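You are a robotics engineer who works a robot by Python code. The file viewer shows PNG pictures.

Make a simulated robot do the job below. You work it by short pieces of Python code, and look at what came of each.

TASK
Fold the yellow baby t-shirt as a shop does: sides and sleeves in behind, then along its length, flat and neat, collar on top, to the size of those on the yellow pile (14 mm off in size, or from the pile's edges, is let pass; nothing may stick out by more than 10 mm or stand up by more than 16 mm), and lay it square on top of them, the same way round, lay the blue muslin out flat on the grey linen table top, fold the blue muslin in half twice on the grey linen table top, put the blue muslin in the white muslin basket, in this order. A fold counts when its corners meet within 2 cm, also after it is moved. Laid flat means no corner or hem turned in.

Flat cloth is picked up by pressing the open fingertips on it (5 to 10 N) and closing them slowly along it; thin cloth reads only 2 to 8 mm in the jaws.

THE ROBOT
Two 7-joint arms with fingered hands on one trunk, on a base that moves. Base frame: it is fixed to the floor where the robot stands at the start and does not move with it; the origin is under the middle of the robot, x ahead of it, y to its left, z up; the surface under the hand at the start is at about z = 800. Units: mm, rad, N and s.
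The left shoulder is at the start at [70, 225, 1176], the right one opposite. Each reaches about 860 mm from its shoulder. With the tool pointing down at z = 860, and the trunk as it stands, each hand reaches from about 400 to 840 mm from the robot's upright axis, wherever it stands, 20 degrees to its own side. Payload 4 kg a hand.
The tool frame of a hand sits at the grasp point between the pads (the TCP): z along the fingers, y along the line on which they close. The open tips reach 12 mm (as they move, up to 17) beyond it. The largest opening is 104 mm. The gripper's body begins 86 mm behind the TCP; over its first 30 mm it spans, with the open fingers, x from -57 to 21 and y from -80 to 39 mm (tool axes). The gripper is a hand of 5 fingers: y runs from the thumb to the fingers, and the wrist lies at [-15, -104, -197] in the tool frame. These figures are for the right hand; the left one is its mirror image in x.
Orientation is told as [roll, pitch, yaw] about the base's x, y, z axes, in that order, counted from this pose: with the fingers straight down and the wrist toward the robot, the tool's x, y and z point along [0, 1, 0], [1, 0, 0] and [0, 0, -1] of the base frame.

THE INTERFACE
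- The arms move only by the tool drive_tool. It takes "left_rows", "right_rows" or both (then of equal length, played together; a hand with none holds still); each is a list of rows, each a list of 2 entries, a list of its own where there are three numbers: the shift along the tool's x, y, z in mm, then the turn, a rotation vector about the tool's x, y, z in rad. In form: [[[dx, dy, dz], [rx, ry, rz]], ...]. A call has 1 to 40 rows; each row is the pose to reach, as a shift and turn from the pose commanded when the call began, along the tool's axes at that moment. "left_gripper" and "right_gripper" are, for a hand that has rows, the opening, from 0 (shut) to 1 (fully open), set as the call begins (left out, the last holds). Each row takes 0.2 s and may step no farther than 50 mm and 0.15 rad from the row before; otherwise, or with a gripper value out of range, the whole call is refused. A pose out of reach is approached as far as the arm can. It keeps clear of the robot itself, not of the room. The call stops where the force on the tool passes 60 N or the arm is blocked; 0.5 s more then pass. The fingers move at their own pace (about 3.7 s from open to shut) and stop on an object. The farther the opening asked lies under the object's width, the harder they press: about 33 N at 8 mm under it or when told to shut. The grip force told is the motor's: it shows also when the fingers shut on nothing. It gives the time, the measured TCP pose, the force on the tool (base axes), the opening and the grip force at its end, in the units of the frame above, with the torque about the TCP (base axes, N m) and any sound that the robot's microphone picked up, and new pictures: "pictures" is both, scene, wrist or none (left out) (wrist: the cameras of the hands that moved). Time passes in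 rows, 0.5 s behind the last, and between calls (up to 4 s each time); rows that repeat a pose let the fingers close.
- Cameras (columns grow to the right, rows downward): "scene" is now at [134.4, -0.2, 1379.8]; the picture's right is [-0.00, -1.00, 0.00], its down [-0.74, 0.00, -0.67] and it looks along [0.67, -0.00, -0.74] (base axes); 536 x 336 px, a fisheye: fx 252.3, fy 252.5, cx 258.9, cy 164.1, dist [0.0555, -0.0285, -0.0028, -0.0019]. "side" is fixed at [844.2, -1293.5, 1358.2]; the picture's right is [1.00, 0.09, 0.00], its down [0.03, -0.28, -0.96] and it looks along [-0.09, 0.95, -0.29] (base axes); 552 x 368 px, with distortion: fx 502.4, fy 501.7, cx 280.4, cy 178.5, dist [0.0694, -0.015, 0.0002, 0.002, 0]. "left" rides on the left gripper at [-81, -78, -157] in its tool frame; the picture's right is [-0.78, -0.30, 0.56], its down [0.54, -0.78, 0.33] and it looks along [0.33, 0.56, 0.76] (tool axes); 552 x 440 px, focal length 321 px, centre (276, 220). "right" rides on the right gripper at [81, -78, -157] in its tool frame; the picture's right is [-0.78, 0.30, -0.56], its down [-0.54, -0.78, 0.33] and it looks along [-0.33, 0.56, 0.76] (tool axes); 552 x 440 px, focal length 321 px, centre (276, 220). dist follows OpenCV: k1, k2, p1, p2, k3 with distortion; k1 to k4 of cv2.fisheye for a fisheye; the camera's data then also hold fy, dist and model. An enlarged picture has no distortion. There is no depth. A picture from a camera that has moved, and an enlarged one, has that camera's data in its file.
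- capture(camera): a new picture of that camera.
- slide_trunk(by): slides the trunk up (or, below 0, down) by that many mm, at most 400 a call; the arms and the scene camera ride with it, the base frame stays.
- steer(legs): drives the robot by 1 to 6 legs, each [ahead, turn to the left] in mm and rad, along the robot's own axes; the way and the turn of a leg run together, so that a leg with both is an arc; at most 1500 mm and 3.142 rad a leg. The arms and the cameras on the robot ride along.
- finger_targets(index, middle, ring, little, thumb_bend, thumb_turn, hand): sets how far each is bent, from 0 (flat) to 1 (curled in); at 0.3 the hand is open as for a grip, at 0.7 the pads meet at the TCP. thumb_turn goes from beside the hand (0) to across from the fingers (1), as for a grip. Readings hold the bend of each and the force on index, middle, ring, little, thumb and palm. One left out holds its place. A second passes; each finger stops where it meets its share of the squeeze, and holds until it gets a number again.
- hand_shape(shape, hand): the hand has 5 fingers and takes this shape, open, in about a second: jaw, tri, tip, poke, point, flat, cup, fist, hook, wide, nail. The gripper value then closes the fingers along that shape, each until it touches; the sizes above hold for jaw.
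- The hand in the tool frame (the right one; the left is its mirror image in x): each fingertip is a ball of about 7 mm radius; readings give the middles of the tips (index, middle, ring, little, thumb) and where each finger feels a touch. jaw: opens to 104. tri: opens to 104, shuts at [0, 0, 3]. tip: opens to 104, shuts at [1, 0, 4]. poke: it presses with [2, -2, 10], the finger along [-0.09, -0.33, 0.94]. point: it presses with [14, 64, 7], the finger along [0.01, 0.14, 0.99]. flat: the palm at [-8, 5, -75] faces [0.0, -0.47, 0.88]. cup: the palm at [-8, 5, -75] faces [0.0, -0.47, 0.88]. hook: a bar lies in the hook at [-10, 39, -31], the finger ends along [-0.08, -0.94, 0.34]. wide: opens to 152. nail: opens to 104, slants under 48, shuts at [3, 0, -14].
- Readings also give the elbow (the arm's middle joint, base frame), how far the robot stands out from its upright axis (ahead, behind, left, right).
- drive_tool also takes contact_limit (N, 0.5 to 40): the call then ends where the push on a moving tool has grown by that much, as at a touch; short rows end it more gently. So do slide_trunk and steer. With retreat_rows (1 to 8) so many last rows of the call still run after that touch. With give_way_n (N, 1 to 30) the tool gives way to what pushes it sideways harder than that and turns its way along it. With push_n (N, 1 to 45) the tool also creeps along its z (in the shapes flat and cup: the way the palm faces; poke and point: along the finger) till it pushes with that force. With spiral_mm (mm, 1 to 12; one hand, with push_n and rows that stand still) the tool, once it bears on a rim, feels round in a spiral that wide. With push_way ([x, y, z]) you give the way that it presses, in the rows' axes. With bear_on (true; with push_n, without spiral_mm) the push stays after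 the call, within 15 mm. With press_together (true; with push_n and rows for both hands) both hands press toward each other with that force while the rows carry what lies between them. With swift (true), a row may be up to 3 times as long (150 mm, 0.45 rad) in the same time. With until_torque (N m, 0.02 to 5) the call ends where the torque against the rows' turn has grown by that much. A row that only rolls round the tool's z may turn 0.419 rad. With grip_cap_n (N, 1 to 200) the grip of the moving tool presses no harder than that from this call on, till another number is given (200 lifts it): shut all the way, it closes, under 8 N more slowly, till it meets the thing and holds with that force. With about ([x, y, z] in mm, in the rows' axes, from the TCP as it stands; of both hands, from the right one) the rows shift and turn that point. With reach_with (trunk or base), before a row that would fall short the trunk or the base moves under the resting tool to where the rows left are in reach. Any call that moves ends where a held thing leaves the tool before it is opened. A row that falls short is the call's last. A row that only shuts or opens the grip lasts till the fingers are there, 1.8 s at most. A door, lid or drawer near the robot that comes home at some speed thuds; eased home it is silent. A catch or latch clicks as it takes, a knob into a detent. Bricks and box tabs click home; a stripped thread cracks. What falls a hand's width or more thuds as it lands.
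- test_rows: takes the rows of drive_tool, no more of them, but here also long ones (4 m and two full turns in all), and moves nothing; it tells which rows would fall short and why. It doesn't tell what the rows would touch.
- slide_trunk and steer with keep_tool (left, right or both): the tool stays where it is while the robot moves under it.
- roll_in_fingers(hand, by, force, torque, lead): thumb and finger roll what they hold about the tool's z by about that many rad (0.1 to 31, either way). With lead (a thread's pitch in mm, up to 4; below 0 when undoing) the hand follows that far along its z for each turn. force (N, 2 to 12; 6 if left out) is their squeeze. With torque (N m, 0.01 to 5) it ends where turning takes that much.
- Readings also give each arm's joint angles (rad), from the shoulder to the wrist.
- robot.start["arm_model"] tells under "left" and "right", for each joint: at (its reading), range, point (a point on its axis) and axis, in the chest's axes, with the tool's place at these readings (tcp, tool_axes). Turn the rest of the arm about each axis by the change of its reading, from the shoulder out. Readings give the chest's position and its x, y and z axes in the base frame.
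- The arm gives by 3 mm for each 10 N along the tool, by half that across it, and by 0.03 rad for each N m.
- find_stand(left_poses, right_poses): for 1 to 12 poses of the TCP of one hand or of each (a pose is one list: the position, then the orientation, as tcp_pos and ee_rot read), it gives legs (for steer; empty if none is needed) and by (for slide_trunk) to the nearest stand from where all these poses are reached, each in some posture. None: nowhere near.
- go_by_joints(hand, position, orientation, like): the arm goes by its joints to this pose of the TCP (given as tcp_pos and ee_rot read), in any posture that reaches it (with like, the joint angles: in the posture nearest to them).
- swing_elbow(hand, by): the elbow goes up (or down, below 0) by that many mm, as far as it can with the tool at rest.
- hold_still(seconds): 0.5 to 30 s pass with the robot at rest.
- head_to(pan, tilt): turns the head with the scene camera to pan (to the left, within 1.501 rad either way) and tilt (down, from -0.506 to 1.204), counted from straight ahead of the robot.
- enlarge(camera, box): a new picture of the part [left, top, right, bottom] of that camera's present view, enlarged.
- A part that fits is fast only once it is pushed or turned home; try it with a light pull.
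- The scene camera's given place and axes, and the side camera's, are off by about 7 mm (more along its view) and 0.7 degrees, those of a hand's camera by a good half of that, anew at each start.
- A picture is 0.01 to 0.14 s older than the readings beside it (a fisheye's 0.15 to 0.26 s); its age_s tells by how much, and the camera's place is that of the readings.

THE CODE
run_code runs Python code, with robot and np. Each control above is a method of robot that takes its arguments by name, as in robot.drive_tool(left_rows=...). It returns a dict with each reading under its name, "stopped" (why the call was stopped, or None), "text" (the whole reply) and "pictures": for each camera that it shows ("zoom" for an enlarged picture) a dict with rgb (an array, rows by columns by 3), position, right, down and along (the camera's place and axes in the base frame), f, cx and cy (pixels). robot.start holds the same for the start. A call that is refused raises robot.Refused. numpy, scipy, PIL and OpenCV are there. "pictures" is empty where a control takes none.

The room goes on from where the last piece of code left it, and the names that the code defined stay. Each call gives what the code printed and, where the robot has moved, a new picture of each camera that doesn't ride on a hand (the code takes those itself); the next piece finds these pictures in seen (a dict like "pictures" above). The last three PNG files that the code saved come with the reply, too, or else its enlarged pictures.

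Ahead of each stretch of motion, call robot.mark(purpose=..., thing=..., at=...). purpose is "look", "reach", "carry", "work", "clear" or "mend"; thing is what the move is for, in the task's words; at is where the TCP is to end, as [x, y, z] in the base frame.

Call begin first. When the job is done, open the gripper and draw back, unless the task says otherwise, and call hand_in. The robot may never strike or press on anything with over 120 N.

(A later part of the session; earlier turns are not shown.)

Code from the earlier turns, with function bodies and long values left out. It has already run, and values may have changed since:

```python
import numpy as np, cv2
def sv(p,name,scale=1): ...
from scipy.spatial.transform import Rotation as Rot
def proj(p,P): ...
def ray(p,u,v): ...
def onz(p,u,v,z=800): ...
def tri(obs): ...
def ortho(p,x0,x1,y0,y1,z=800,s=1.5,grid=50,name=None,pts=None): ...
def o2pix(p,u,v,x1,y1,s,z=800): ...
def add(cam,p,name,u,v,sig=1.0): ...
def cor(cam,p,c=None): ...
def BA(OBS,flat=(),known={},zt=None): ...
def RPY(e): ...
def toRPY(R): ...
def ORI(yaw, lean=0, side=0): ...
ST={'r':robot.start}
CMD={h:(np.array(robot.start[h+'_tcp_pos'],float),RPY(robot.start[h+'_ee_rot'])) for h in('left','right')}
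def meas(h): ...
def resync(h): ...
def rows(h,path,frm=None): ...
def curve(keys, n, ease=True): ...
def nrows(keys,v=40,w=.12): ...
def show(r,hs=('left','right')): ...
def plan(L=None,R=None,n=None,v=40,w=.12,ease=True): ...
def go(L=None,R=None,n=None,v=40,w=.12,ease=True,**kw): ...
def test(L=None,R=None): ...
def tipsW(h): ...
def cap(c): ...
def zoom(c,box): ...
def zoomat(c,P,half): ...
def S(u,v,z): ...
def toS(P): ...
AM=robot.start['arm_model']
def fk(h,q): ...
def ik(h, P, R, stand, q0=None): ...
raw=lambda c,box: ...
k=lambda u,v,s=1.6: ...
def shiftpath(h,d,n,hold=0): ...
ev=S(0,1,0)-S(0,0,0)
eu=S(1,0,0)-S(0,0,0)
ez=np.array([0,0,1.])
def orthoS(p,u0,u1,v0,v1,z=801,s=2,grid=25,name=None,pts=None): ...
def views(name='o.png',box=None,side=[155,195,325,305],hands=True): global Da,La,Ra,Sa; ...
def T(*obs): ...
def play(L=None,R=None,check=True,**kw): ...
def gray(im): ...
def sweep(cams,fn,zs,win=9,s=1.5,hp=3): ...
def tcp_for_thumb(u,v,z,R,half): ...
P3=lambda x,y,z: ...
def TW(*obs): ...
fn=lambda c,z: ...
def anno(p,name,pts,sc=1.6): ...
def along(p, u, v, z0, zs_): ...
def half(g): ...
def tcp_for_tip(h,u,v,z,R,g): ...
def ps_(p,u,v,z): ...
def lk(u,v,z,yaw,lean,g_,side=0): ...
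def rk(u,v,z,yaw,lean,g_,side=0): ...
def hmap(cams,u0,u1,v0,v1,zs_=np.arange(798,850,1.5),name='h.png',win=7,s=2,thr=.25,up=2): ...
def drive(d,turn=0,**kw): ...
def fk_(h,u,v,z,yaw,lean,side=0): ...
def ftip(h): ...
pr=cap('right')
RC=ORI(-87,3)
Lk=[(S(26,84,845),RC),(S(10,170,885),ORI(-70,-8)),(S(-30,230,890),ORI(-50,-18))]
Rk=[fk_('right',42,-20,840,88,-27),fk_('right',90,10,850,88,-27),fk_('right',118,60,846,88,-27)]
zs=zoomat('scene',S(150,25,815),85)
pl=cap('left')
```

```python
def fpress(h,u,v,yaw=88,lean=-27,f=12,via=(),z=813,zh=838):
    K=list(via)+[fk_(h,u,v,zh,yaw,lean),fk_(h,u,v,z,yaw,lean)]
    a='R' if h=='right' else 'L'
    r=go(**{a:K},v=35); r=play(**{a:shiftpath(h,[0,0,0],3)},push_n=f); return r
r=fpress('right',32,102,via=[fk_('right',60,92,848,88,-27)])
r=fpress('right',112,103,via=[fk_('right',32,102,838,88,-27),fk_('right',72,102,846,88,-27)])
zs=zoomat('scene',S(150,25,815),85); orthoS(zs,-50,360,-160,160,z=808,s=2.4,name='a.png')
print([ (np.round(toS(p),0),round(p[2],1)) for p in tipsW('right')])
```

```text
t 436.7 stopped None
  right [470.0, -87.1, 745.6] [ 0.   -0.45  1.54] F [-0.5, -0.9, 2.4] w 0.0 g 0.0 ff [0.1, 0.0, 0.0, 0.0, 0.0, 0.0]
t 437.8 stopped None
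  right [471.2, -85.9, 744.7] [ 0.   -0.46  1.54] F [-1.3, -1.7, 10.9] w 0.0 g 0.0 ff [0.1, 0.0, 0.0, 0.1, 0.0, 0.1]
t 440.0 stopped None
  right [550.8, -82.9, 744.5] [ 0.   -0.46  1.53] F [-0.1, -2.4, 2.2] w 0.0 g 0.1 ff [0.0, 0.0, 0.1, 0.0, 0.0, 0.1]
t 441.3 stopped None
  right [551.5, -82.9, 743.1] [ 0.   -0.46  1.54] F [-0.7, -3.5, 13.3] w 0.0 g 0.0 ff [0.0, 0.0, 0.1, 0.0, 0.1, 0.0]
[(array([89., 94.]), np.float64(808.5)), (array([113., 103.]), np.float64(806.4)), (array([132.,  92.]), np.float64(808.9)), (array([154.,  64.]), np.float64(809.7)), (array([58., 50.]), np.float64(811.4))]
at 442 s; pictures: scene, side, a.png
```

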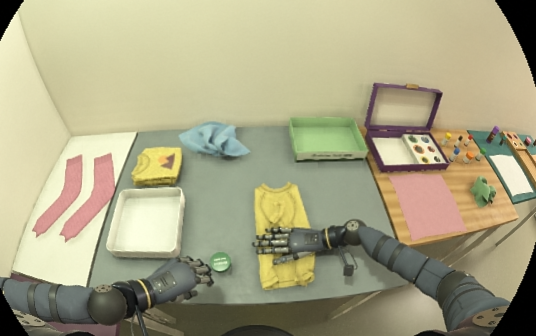

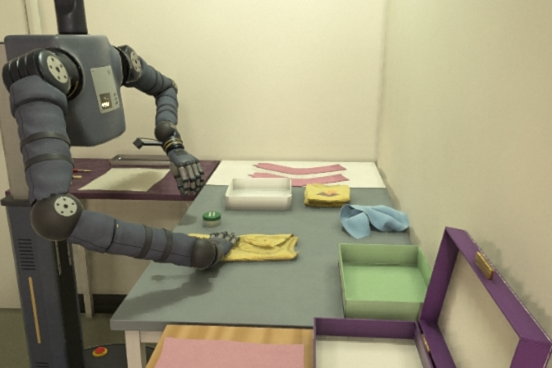

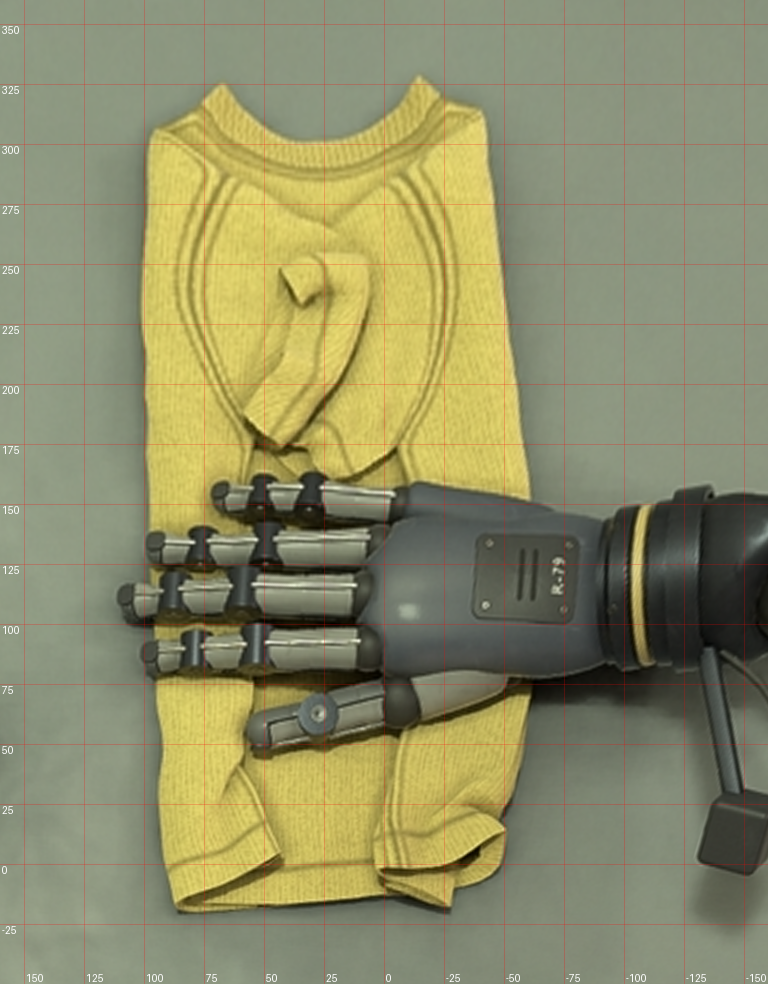

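```python
p,Rr=CMD['right']
tgt=p+ez*2.5-eu*60+ev*35
robot.mark(purpose='work',thing='yellow baby t-shirt',at=list(map(float,tgt)))
r=play(R=[(p+ez*2.5,Rr)]+curve([(p+ez*2.5,Rr),(tgt,Rr)],9))
zs=zoomat('scene',S(100,55,815),85); orthoS(zs,-110,300,-110,210,z=808,s=2.4,name='a.png')
pl=cap('left'); sv(pl,'b.png',1.5)
```

```text
t 444.0 stopped None
  right [490.7, -50.5, 743.4] [ 0.01 -0.46  1.53] F [1.2, -1.8, 6.9] w 95.9 g 0.0 ff [0.0, 0.0, 0.0, 0.0, 0.0, 0.0]
at 446 s; pictures: scene, side, a.png, b.png
```

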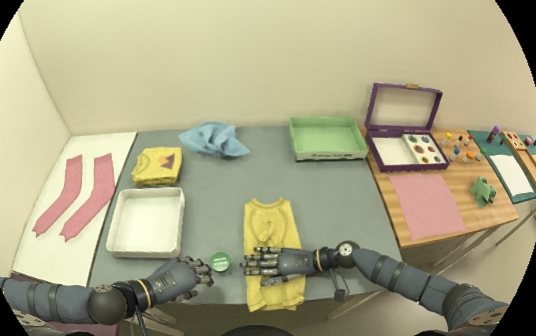

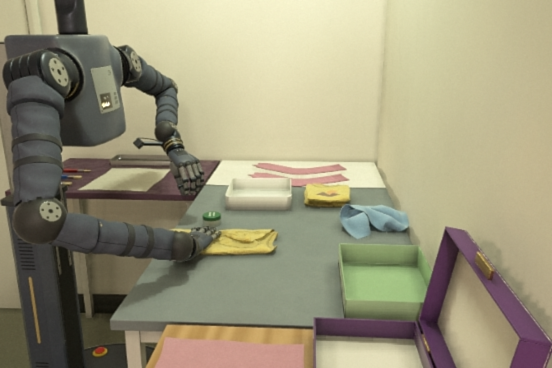

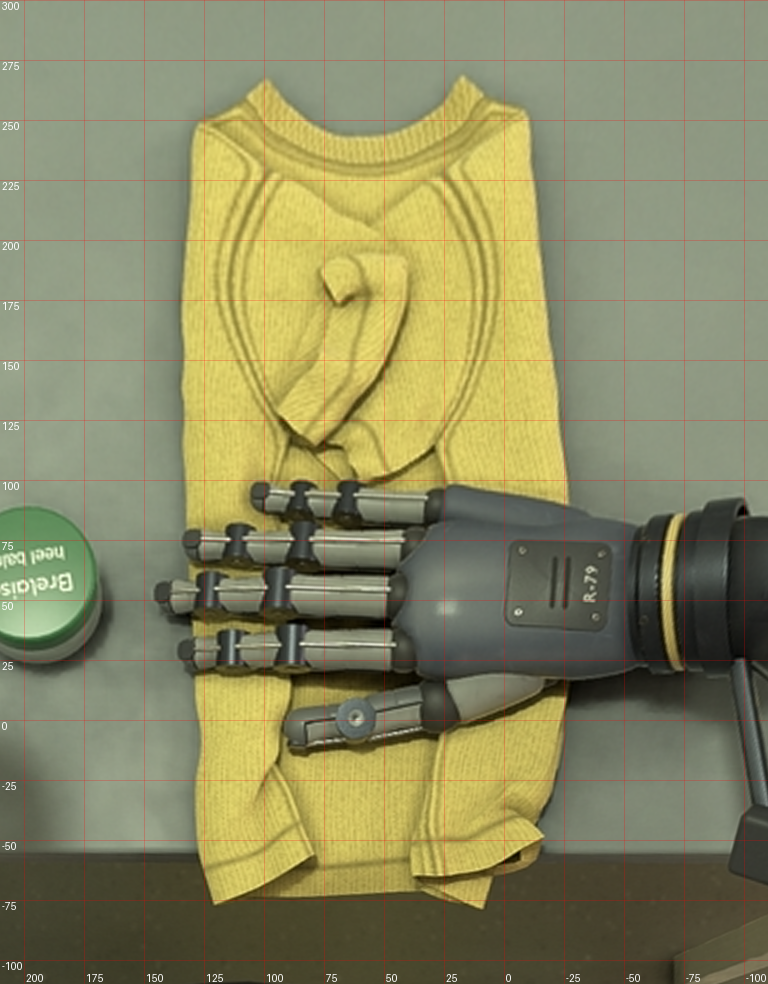

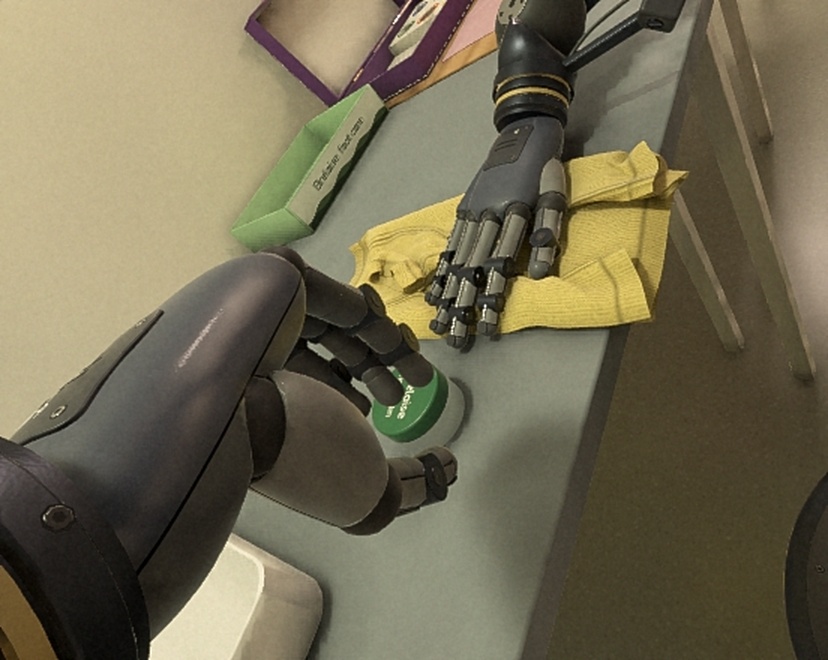

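```python
p,Rr=CMD['right']
r=play(R=curve([(p,Rr),(p-eu*10,Rr)],3))
p,Rr=CMD['right']
robot.mark(purpose='reach',thing='yellow baby t-shirt',at=list(map(float,S(-90,-20,850))))
r=go(R=[(p+ez*30,Rr),(S(-40,-130,850),ORI(66,-27))],n=9)
r=robot.hand_shape(shape='jaw',hand='right'); ST['r']=r
def RV(a): return Rot.from_rotvec(ev*np.radians(a)).as_matrix()
stand=(r['chest position'][0],r['chest position'][1],0,r['chest position'][2]); print(stand)
for lean,rot in[(-40,80),(-48,90)]:
  for h,sg,v in(('left',-1,110),('right',1,12)):
    R0=ORI(1.9+30*sg,lean); q=np.array(r[h+'_joint angles'])
    for P,a in[(S(-100,v,805),0),(S(-62,v,812),0),(S(-20,v,910),rot*.25),(S(80,v,950),rot*.5),(S(170,v,915),rot*.8),(S(222,v,835),rot)]:
        q,e,pts=ik(h,P,RV(a)@R0,stand,q); print(lean,h,np.round(P),round(e,1),q.round(2))
```

```text
t 446.7 stopped None
  right [481.1, -50.4, 743.5] [ 0.01 -0.46  1.53] F [2.4, -1.5, 6.0] w 95.9 g 0.0 ff [0.0, 0.0, 0.0, 0.0, 0.0, 0.0]
t 449.1 stopped None
  right [419.6, -236.2, 848.1] [ 0.   -0.47  1.15] F [-0.3, -1.5, -0.7] w 0.0 g 0.1 ff [0.0, 0.0, 0.0, 0.0, 0.0, 0.0]
(140.4, 0.0, 0, 1256.1)
-40 left [353.   3. 805.] 0.0 [-0.23  0.64 -1.4   1.98 -1.61 -0.95  1.73]
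-40 left [391.   5. 812.] 0.0 [-0.18  0.65 -1.34  2.01 -1.5  -0.89  1.68]
-40 left [433.   6. 910.] 0.0 [-0.16  0.59 -1.03  2.47 -0.47 -1.01  0.9 ]
-40 left [533.   9. 950.] 0.0 [ 0.39  0.53 -0.85  2.32  0.42 -1.35  0.88]
-40 left [623.  12. 915.] 0.0 [ 0.64  0.39 -0.76  1.73  0.93 -1.41  0.7 ]
-40 left [675.  14. 835.] 0.0 [ 0.78  0.2  -0.79  1.05  1.12 -1.37  0.41]
-40 right [356. -95. 805.] 0.0 [-1.03  0.06 -0.07  2.05  2.1  -0.53 -2.32]
-40 right [394. -93. 812.] 0.0 [-0.94  0.1  -0.1   2.07  1.97 -0.44 -2.13]
-40 right [436. -92. 910.] 10.9 [ 0.05  1.09 -1.15  2.49  2.64  0.76 -1.8 ]
-40 right [536. -89. 950.] 44.5 [ 1.78  0.84 -2.55  2.3   2.84  0.56 -0.8 ]
-40 right [626. -86. 915.] 0.0 [ 1.71  0.65 -2.25  1.73  1.88 -0.45  0.6 ]
-40 right [678. -84. 835.] 0.0 [ 1.27  0.44 -1.84  1.03  2.11 -0.94  0.19]
-48 left [353.   3. 805.] 0.0 [-0.45  0.57 -1.14  1.87 -2.03 -0.82  2.02]
-48 left [391.   5. 812.] 0.0 [-0.38  0.58 -1.12  1.91 -1.92 -0.76  1.97]
-48 left [433.   6. 910.] 0.0 [-0.39  0.52 -0.87  2.43 -0.57 -0.77  0.84]
-48 left [533.   9. 950.] 0.0 [ 0.27  0.49 -0.77  2.34  0.34 -1.32  0.84]
-48 left [623.  12. 915.] 0.0 [ 0.63  0.41 -0.77  1.75  0.94 -1.37  0.77]
-48 left [675.  14. 835.] 0.0 [ 0.78  0.21 -0.79  1.04  1.15 -1.37  0.47]
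-48 right [356. -95. 805.] 0.0 [-1.   -0.03  0.01  1.93  2.23 -0.77 -2.46]
-48 right [394. -93. 812.] 0.0 [-0.92 -0.02  0.    1.96  2.13 -0.69 -2.33]
-48 right [436. -92. 910.] 0.0 [-0.81  0.08 -0.06  2.49  0.74 -0.73 -0.6 ]
-48 right [536. -89. 950.] 0.0 [-0.06  0.17 -0.13  2.37  0.57 -1.51  0.13]
-48 right [626. -86. 915.] 0.0 [ 0.43  0.26 -0.3   1.74  0.82 -1.67  0.36]
-48 right [678. -84. 835.] 0.0 [ 0.67  0.11 -0.29  1.01  0.79 -1.65  0.17]
at 450 s; pictures: scene, side
```

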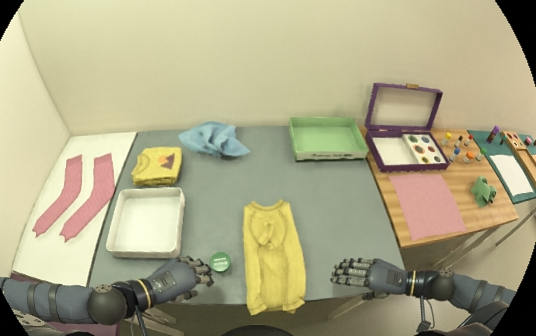

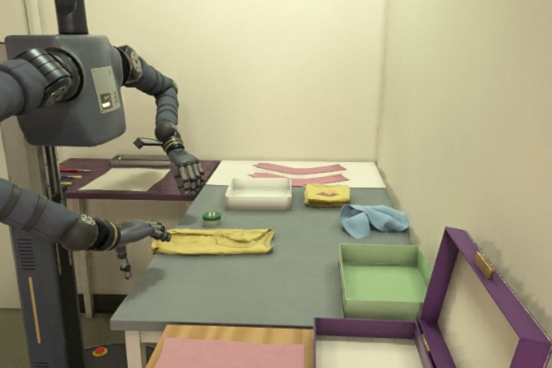

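```python
r=drive(-40); show(r)
zs=zoomat('scene',S(90,55,808),85); orthoS(zs,-110,290,-70,190,z=808,s=2.4,name='a.png')
zs2=zoomat('scene',S(-60,55,808),48); orthoS(zs2,-110,0,-40,150,z=806,s=4.5,name='b.png')
zd=zoomat('side',S(-55,30,808),30); sv(zd,'c.png',1.5)
```

```text
base [97.4, 0.9, 0.002] None
t 453.8 stopped None
  left [379.8, 125.2, 890.3] [ 0.   -0.3  -0.87] F [-0.3, -1.4, 1.5] w 25.9 g 0.0 ff [0.0, 0.0, 0.0, 0.1, 0.0, 0.0]
  right [380.2, -236.4, 847.7] [ 0.   -0.47  1.15] F [-0.5, -2.3, -1.1] w 96.6 g 0.0 ff [0.0, 0.1, 0.0, 0.0, 0.0, 0.1]
at 458 s; pictures: scene, side, a.png, b.png, c.png
```

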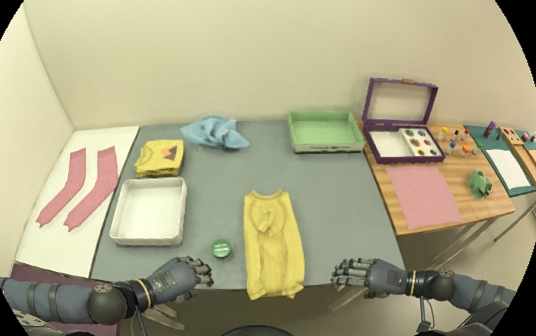

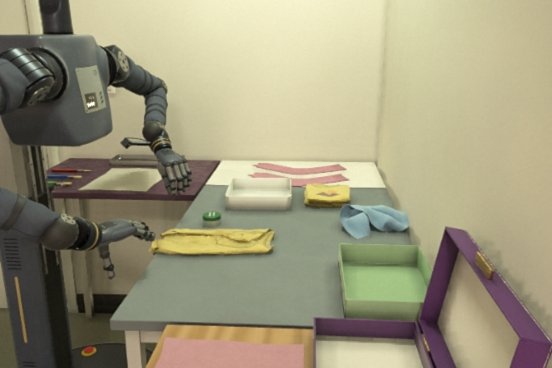

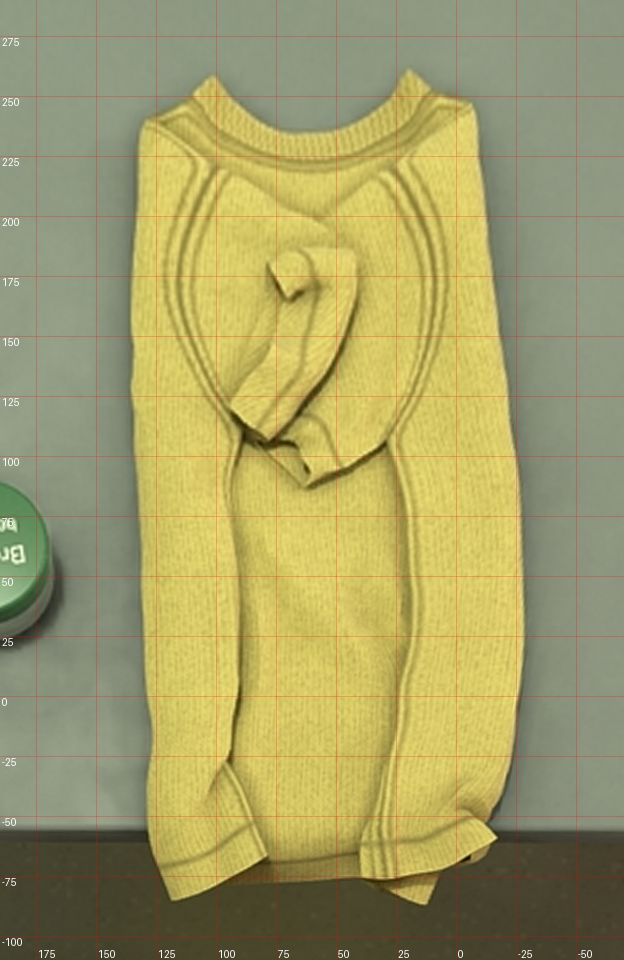

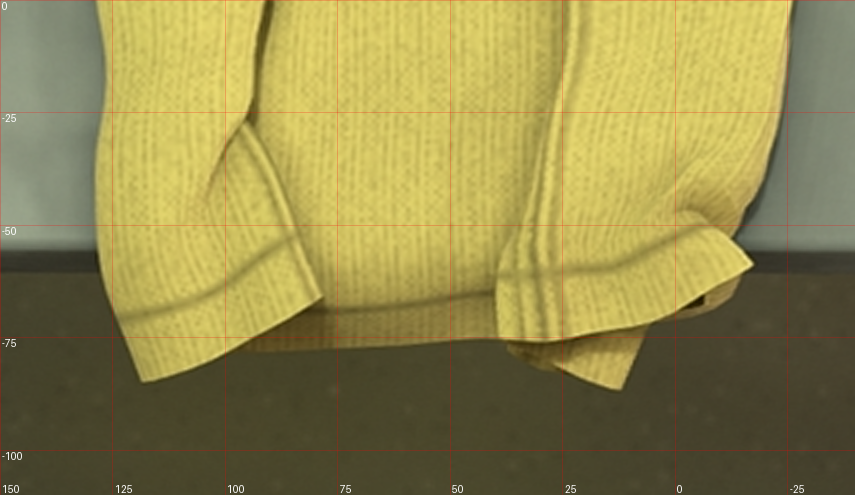

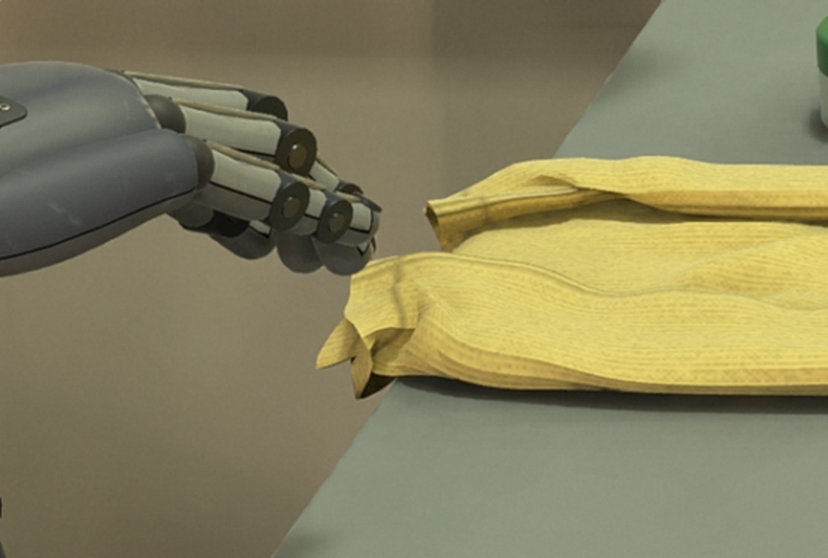

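```python
RHL=ORI(1.9-26,-45); RHR=ORI(1.9+26,-45); g0=.62
def th(u,v,z,R,g_): return (tcp_for_thumb(u,v,z,R,half(g_)),R)
Lk=[(S(-90,170,835),ORI(-36,-36)),th(-105,116,768,RHL,g0),th(-88,113,766,RHL,g0)]
Rk=[(S(-88,-60,820),ORI(44,-38)),th(-102,4,768,RHR,g0),th(-85,7,766,RHR,g0)]
pl_=plan(L=Lk,R=Rk); print(len(pl_['L']))
def foldkeys(R0,v,u0):
    return [(S(u0,v,820),R0),(S(u0+30,v,880),RV(14)@R0),(S(u0+85,v,930),RV(32)@R0),(S(85,v,948),RV(48)@R0),(S(165,v,915),RV(70)@R0),(S(215,v,838),RV(88)@R0)]
FL=curve(foldkeys(RHL,108,-61),20); FR=curve(foldkeys(RHR,12,-55),20)
t=test(pl_['L']+[th(-66,111,812,RHL,0)]+FL,pl_['R']+[th(-60,9,812,RHR,0)]+FR)
```

```text
9
right hand would fall short: row 17, 19, 20, 21, 22, 23, 24, 25, 26, 27, 28, 29, 30 (row 17: joint 5 at its end (1 is at the shoulder); short by 6.0 mm and 0.017 rad; another posture of the arm reaches the last pose; with reach_with the robot looks for a place from which the rows are in reach)
left fingertips at the last pose, as now bent (base frame): [[679.0, -1.0, 827.0], [679.0, 15.0, 819.0], [681.0, 30.0, 815.0], [691.0, 48.0, 815.0], [649.0, 17.0, 850.0]]
right fingertips at the last pose, as now bent (base frame): [[710.0, -58.0, 803.0], [711.0, -72.0, 794.0], [713.0, -88.0, 791.0], [725.0, -109.0, 798.0], [626.0, -103.0, 874.0]]
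at 460 s; pictures: scene, side
```

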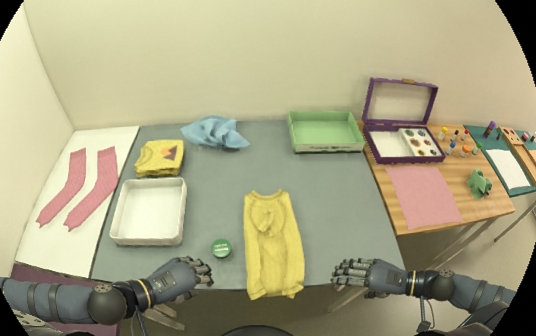

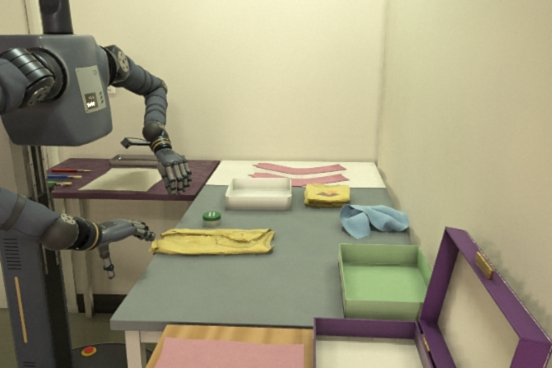

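```python
r=ST['r']
for h in('left','right'): print(h,r[h+'_joint angles'],r[h+'_elbow']); print(np.round(AM[h]['range'],2).tolist())
stand=(r['chest position'][0],r['chest position'][1],0,r['chest position'][2])
def track(h,path,q,verbose=True):
    out=[]
    for P,R_ in path:
        q,e,pts=ik(h,P,R_,stand,q); out.append((q,e,pts))
    return out
pR=pl_['R']+[th(-60,9,812,RHR,0)]+FR; pL=pl_['L']+[th(-66,111,812,RHL,0)]+FL
for h,pth in(('left',pL),('right',pR)):
    o=track(h,pth,np.array(r[h+'_joint angles']))
    for i in range(0,len(o),3): print(h,i,round(o[i][1],1),o[i][0].round(2),o[i][2][3].round())
```

```text
left [0.234, 1.285, -1.269, 2.496, -0.225, -0.515, 0.96] [200.0, 537.0, 1149.0]
[[-1.15, 2.97], [-0.4, 2.57], [-2.57, 2.57], [0.03, 2.51], [-2.86, 2.86], [-2.01, 2.01], [-3.0, 3.0]]
right [-0.791, 1.276, -0.113, 2.054, 2.648, -0.476, -2.098] [117.0, -540.0, 1173.0]
[[-1.15, 2.97], [-0.4, 2.57], [-2.57, 2.57], [0.03, 2.51], [-2.86, 2.86], [-2.01, 2.01], [-3.0, 3.0]]
left 0 0.0 [ 0.13  1.26 -1.24  2.48 -0.41 -0.52  1.08] [ 194.  533. 1139.]
left 3 0.0 [-0.25  1.   -1.1   2.3  -1.16 -0.57  1.5 ] [ 134.  493. 1067.]
left 6 0.0 [-0.17  0.63 -1.32  1.94 -1.59 -0.89  1.78] [130. 404. 981.]
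left 9 0.0 [-0.17  0.59 -1.28  1.96 -1.57 -0.9   1.75] [131. 394. 975.]
left 12 0.0 [-0.14  0.61 -1.2   2.18 -1.15 -0.86  1.42] [139. 400. 978.]
left 15 0.0 [ 0.13  0.62 -1.19  2.37 -0.51 -1.1   1.15] [214. 402. 980.]
left 18 0.0 [ 0.49  0.59 -1.08  2.33  0.19 -1.29  1.12] [ 314.  395. 1011.]
left 21 0.0 [ 0.73  0.54 -0.99  2.01  0.73 -1.3   1.01] [ 375.  379. 1046.]
left 24 0.0 [ 0.84  0.41 -0.96  1.56  1.04 -1.32  0.79] [ 410.  341. 1059.]
left 27 0.0 [ 0.91  0.25 -0.96  1.09  1.2  -1.34  0.56] [ 434.  290. 1066.]
right 0 0.0 [-0.82  0.98  0.06  2.06  2.19 -0.62 -1.75] [  53. -500. 1117.]
right 3 0.0 [-0.85  0.51  0.09  2.08  1.97 -0.63 -1.78] [ -31. -386. 1051.]
right 6 0.0 [-0.87  0.08 -0.06  1.99  2.08 -0.52 -2.22] [ -66. -250. 1028.]
right 9 0.0 [-0.84  0.04 -0.09  2.02  2.07 -0.45 -2.21] [ -60. -237. 1021.]
right 12 0.0 [-0.79  0.21 -0.19  2.24  0.99 -0.25 -0.96] [ -44. -290. 1014.]
right 15 0.0 [-0.55  0.22 -0.2   2.43  0.38 -0.79 -0.14] [  19. -293.  971.]
right 18 0.0 [-0.07  0.28 -0.24  2.37  0.46 -1.37  0.22] [ 170. -310.  937.]
right 21 0.0 [ 0.37  0.42 -0.42  2.03  0.75 -1.53  0.49] [ 300. -351.  979.]
right 24 0.0 [ 0.68  0.43 -0.64  1.57  1.01 -1.49  0.5 ] [ 375. -352. 1028.]
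right 27 0.0 [ 0.81  0.28 -0.68  1.09  1.08 -1.51  0.33] [ 415. -304. 1047.]
at 460 s; pictures: none, as the robot has not moved
```

```python
def foldkeys(R0,v,u0,a=(14,32,48,70,88),zt=948):
    return [(S(u0,v,820),R0),(S(u0+30,v,880),RV(a[0])@R0),(S(u0+85,v,zt-18),RV(a[1])@R0),(S(85,v,zt),RV(a[2])@R0),(S(165,v,915),RV(a[3])@R0),(S(215,v,838),RV(a[4])@R0)]
for a in [(25,42,55,72,88),(35,50,60,74,88),(5,20,45,70,88)]:
    FL=curve(foldkeys(RHL,108,-61,a),20); FR=curve(foldkeys(RHR,12,-55,a),20)
    t=robot.test_rows(left_rows=rows('left',pl_['L']+[th(-66,111,812,RHL,0)]+FL),right_rows=rows('right',pl_['R']+[th(-60,9,812,RHR,0)]+FR)); print(a,t['text'].split('\n')[0][:260])
# other way in for the right hand: first tip the fingers down a little, so that the wrist unwinds
for via in [[(S(-75,-110,870),ORI(55,0)),(S(-85,-40,850),ORI(35,-10)),(S(-90,0,810),ORI(28,-35))],[(S(-85,-90,860),ORI(35,-5)),(S(-92,-10,820),ORI(20,-25))]]:
    p2=plan(L=Lk,R=via+Rk[1:]); FL=curve(foldkeys(RHL,108,-61),20); FR=curve(foldkeys(RHR,12,-55),20)
    t=robot.test_rows(left_rows=rows('left',p2['L']+[th(-66,111,812,RHL,0)]+FL),right_rows=rows('right',p2['R']+[th(-60,9,812,RHR,0)]+FR)); print(len(p2['R']),t['text'].split('\n')[0][:260])
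```

```text
(25, 42, 55, 72, 88) right hand would fall short: row 18, 19, 20, 21, 22, 23, 24, 25, 26, 27, 28, 29, 30 (row 18: joint 5 at its end (1 is at the shoulder); short by 8.0 mm and 0.035 rad; another posture of the arm reaches the last pose; with reach_with the robot looks for a place
(35, 50, 60, 74, 88) every row is in reach
(5, 20, 45, 70, 88) right hand would fall short: row 18, 19, 20, 21, 22, 23, 24, 25, 26, 27, 28, 29, 30 (row 18: joint 5 at its end (1 is at the shoulder); short by 12.0 mm and 0.07 rad; another posture of the arm reaches the last pose; with reach_with the robot looks for a place
18 every row is in reach
17 every row is in reach
at 464 s; pictures: scene, side
```

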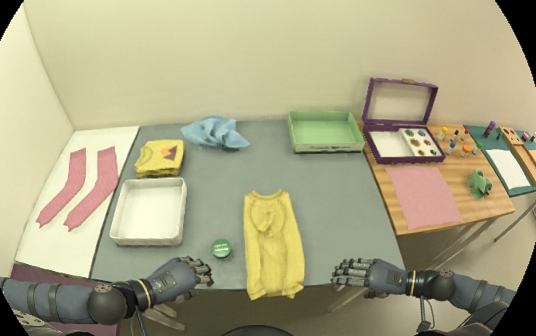

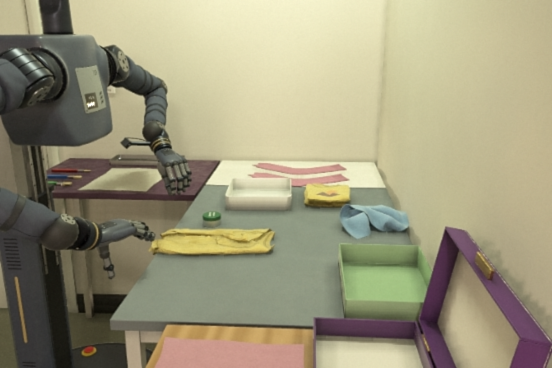

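```python
g0=.7
Lk=[(S(-100,175,850),ORI(-36,-34)),th(-125,122,782,RHL,g0),th(-108,116,777,RHL,g0)]
Rk=[(S(-92,-90,862),ORI(35,-5)),(S(-108,-20,832),ORI(20,-25)),th(-120,-2,782,RHR,g0),th(-104,4,777,RHR,g0)]
p2=plan(L=Lk,R=Rk)
t=robot.test_rows(left_rows=rows('left',p2['L']+[th(-66,111,812,RHL,0)]+FL),right_rows=rows('right',p2['R']+[th(-60,9,812,RHR,0)]+FR)); print(len(p2['R']),t['text'].split('\n')[0][:260])
if 'every' in t['text']:
    robot.mark(purpose='reach',thing='yellow baby t-shirt',at=list(map(float,Rk[-1][0])))
    r=play(**p2,lg=g0,rg=g0)
    print(r['right_joint angles'],r['left_joint angles'])
    pl=zoomat('left',S(-70,95,800),120); sv(pl,'a.png',1.5)
    pr=zoomat('right',S(-68,20,800),120); sv(pr,'b.png',1.5)
    zs2=zoomat('scene',S(-60,55,808),55); sv(zs2,'c.png',1.5)
```

```text
17 every row is in reach
t 470.7 stopped None
  left [370.4, -2.6, 810.6] [-0.   -0.79 -0.42] F [-0.9, -0.5, 1.9] w 73.5 g 0.0 ff [0.0, 0.1, 0.1, 0.0, 0.0, 0.0]
  right [376.6, -88.8, 810.6] [-0.   -0.79  0.49] F [-0.2, -0.7, -1.1] w 75.9 g 0.0 ff [0.1, 0.0, 0.1, 0.0, 0.0, 0.0]
[-0.005, 0.892, -1.487, 1.997, 1.501, 1.004, -1.108] [-0.297, 0.543, -1.175, 1.918, -1.709, -0.819, 1.801]
at 471 s; pictures: scene, side, a.png, b.png, c.png
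```

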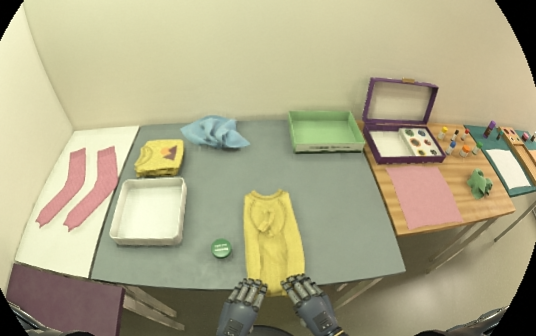

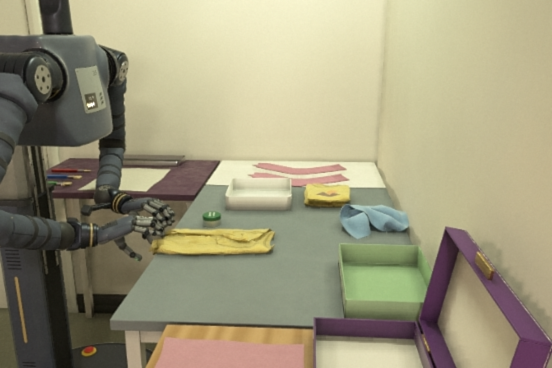

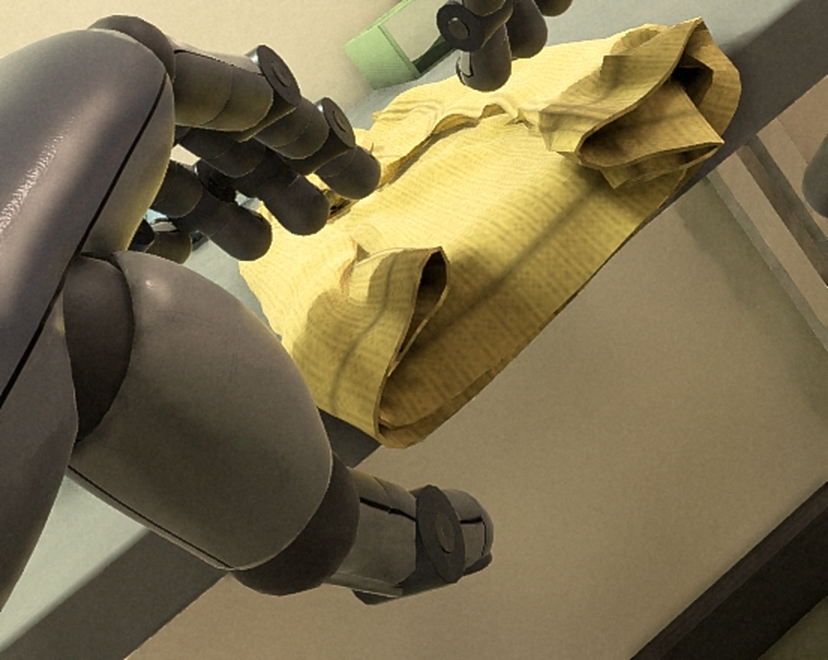

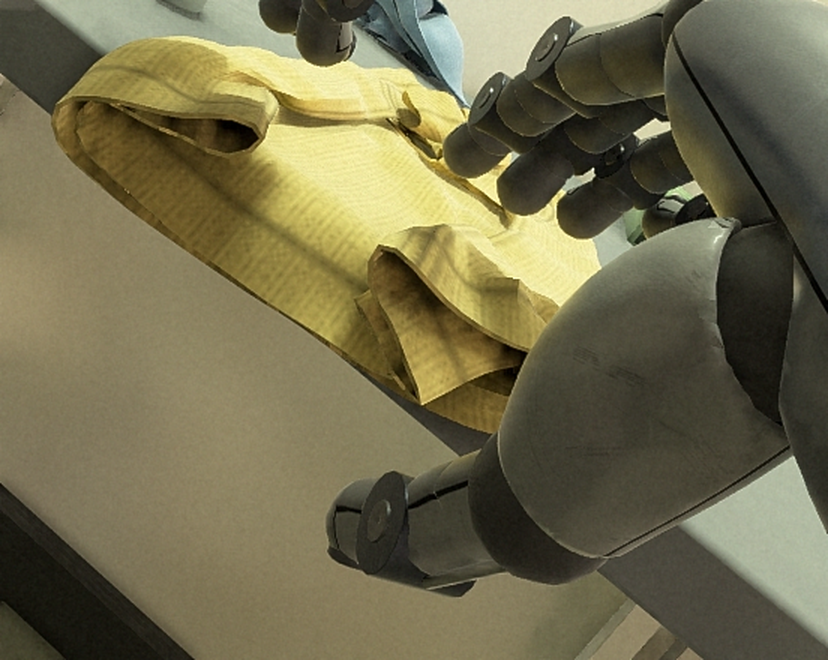

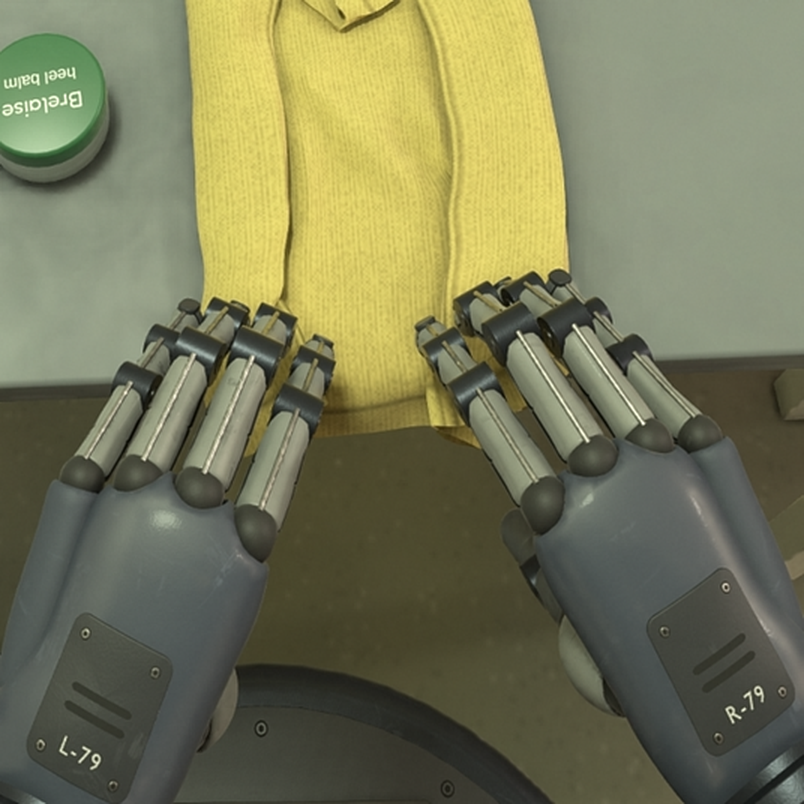

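```python
print('Lseam',T((pl,443,250,1.5),(pr,266,130,1.5)))
print('Lfold',T((pl,380,440,1.5),(pr,54,113,1.5)))
print('Rtip',T((pl,723,145,1.5),(pr,421,402,1.5)))
print('Rseam',T((pl,578,152,1.5),(pr,378,247,1.5)))
# lower edge of the hem: match the two silhouettes
eL=[(420,440),(480,395),(540,335),(600,265),(660,210),(705,165)]
eR=np.array([(57,140),(110,190),(170,235),(240,285),(330,345),(400,395),(450,420),(492,432)],float)
dense=np.concatenate([np.linspace(eR[i],eR[i+1],30) for i in range(len(eR)-1)])
for a in eL:
    best=min((T((pl,*a,1.5),(pr,*b,1.5)) for b in dense),key=lambda t:t[1][0]); print(a,best)
```

```text
Lseam (array([-66.4,  77.3, 812.2]), array([2., 2.]))
Lfold (array([-77.6, 117.6, 787.7]), array([0.5, 0.5]))
Rtip (array([-80.9,   9.1, 791.6]), array([1.2, 1.2]))
Rseam (array([-75.4,  37.8, 811.1]), array([0.8, 0.8]))
(420, 440) (array([-44. , 111.5, 767. ]), array([0.6, 0.6]))
(480, 395) (array([-83.8,  93.1, 783.9]), array([1.2, 1.2]))
(540, 335) (array([-117. ,   78.7,  799.3]), array([0.6, 0.6]))
(600, 265) (array([-155.1,   71.1,  817.4]), array([0., 0.]))
(660, 210) (array([-170.7,   64.4,  824.3]), array([0., 0.]))
(705, 165) (array([-127.8,   36.6,  807.9]), array([0., 0.]))
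at 471 s; pictures: none, as the robot has not moved
```

```python
robot.mark(purpose='reach',thing='yellow baby t-shirt',at=list(map(float,th(-61,9,814,RHR,0)[0])))
r=go(L=[th(-86,113,772,RHL,g0),th(-69,111,773,RHL,g0)],R=[th(-86,6,773,RHR,g0),th(-69,8,775,RHR,g0)],n=6)
TL=curve([(np.array(p,float),np.eye(3)) for p in[(-69,111,773),(-68,111,792),(-67,111,808),(-64,111,813)]],8)
TR=curve([(np.array(p,float),np.eye(3)) for p in[(-69,8,775),(-68,9,793),(-66,9,809),(-59,9,814)]],8)
gs=lambda i:max(0,g0-.054*(i+2))
L=[th(*TL[min(i,7)][0],RHL,gs(i)) for i in range(14)]; R=[th(*TR[min(i,7)][0],RHR,gs(i)) for i in range(14)]
r=play(L=L,R=R,lg=0,rg=0,grip_cap_n=13)
pl=zoomat('left',S(-60,90,815),130); sv(pl,'a.png',1.5)
pr=zoomat('right',S(-58,30,815),130); sv(pr,'b.png',1.5)
zs=zoomat('scene',S(90,55,808),85); orthoS(zs,-110,290,-70,190,z=808,s=2.4,name='c.png')
```

```text
t 472.3 stopped None
  left [410.0, -6.1, 806.9] [-0.   -0.79 -0.42] F [-1.7, -2.3, 1.4] w 73.5 g 0.1 ff [0.1, 0.0, 0.0, 0.1, 0.0, 0.1]
  right [411.9, -83.8, 808.5] [-0.   -0.78  0.49] F [-0.9, -2.1, -2.1] w 75.9 g 0.0 ff [0.0, 0.1, 0.0, 0.0, 0.1, 0.0]
t 475.6 stopped None
  left [390.9, 3.9, 820.9] [-0.   -0.79 -0.42] F [-0.2, -1.0, 2.7] w 0.0 g 13.3 ff [0.0, 0.1, 0.0, 0.0, 0.0, 0.1]
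  right [399.3, -95.0, 822.1] [-0.   -0.78  0.49] F [-0.7, -0.7, -1.8] w 0.0 g 12.5 ff [0.0, 0.0, 0.1, 0.0, 0.1, 0.0]
at 476 s; pictures: scene, side, a.png, b.png, c.png
```

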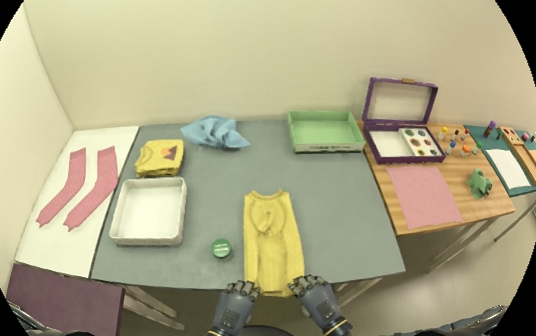

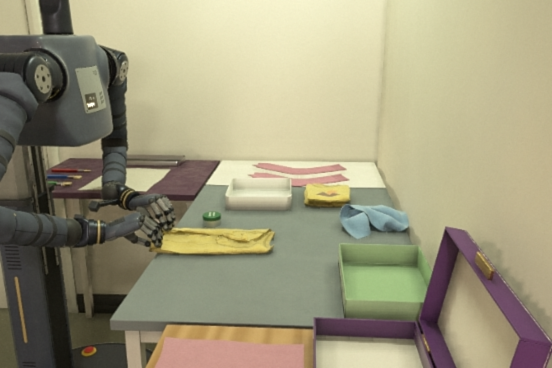

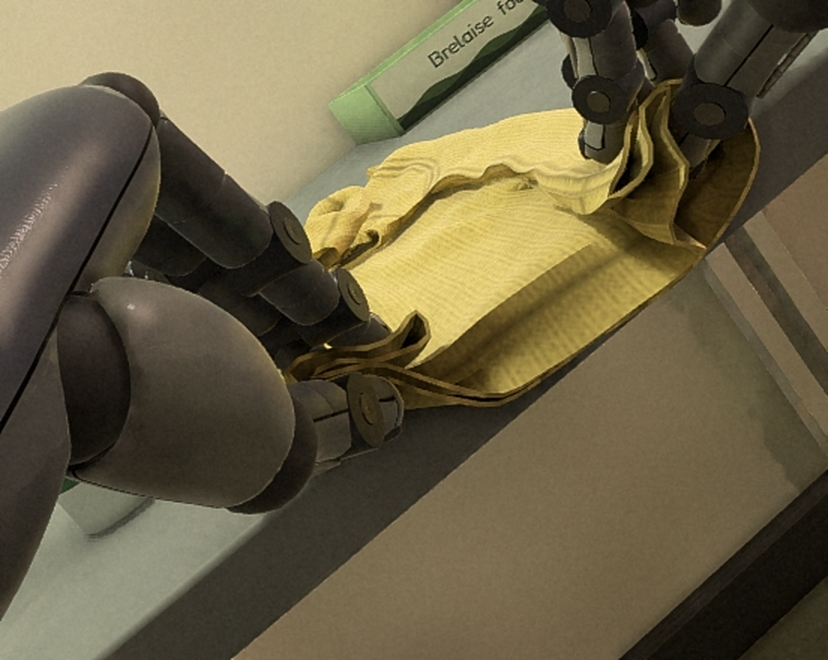

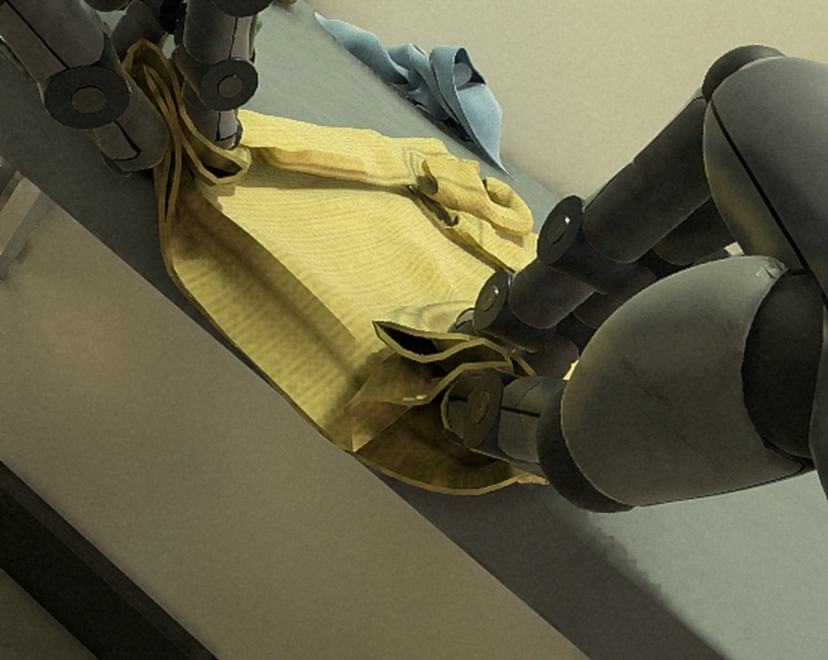

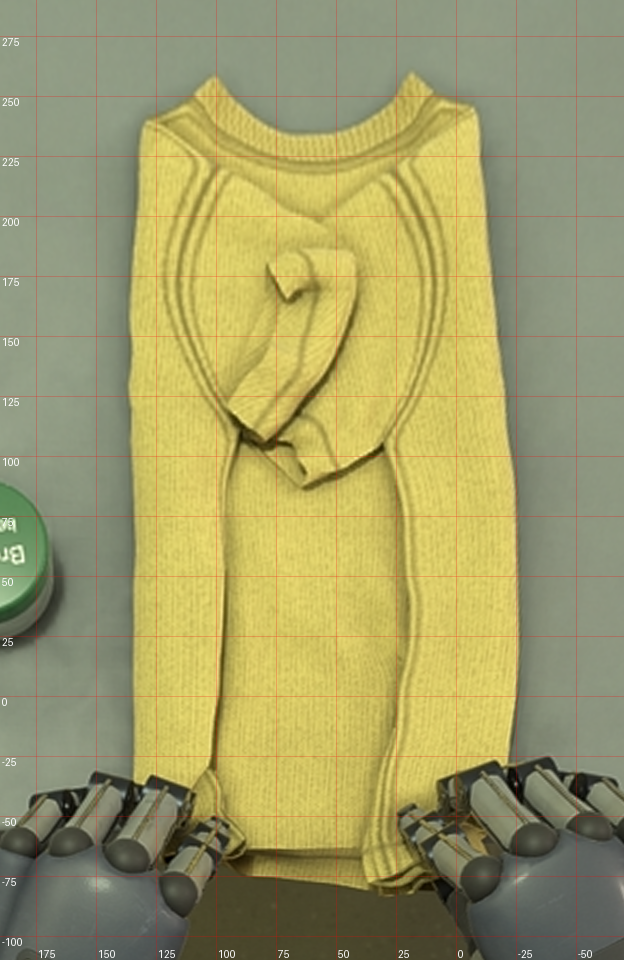

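```python
import inspect
ps=cap('scene'); pl=cap('left'); pr=cap('right')
sv(ps,'a.png',2); sv(pl,'b.png',1.5); sv(pr,'c.png',1.5)
show(ST['r'])
```

```text
t 475.6 stopped None
  left [390.9, 3.9, 820.9] [-0.   -0.79 -0.42] F [-0.2, -1.0, 2.7] w 0.0 g 13.3 ff [0.0, 0.1, 0.0, 0.0, 0.0, 0.1]
  right [399.3, -95.0, 822.1] [-0.   -0.78  0.49] F [-0.7, -0.7, -1.8] w 0.0 g 12.5 ff [0.0, 0.0, 0.1, 0.0, 0.1, 0.0]
at 476 s; pictures: a.png, b.png, c.png
```

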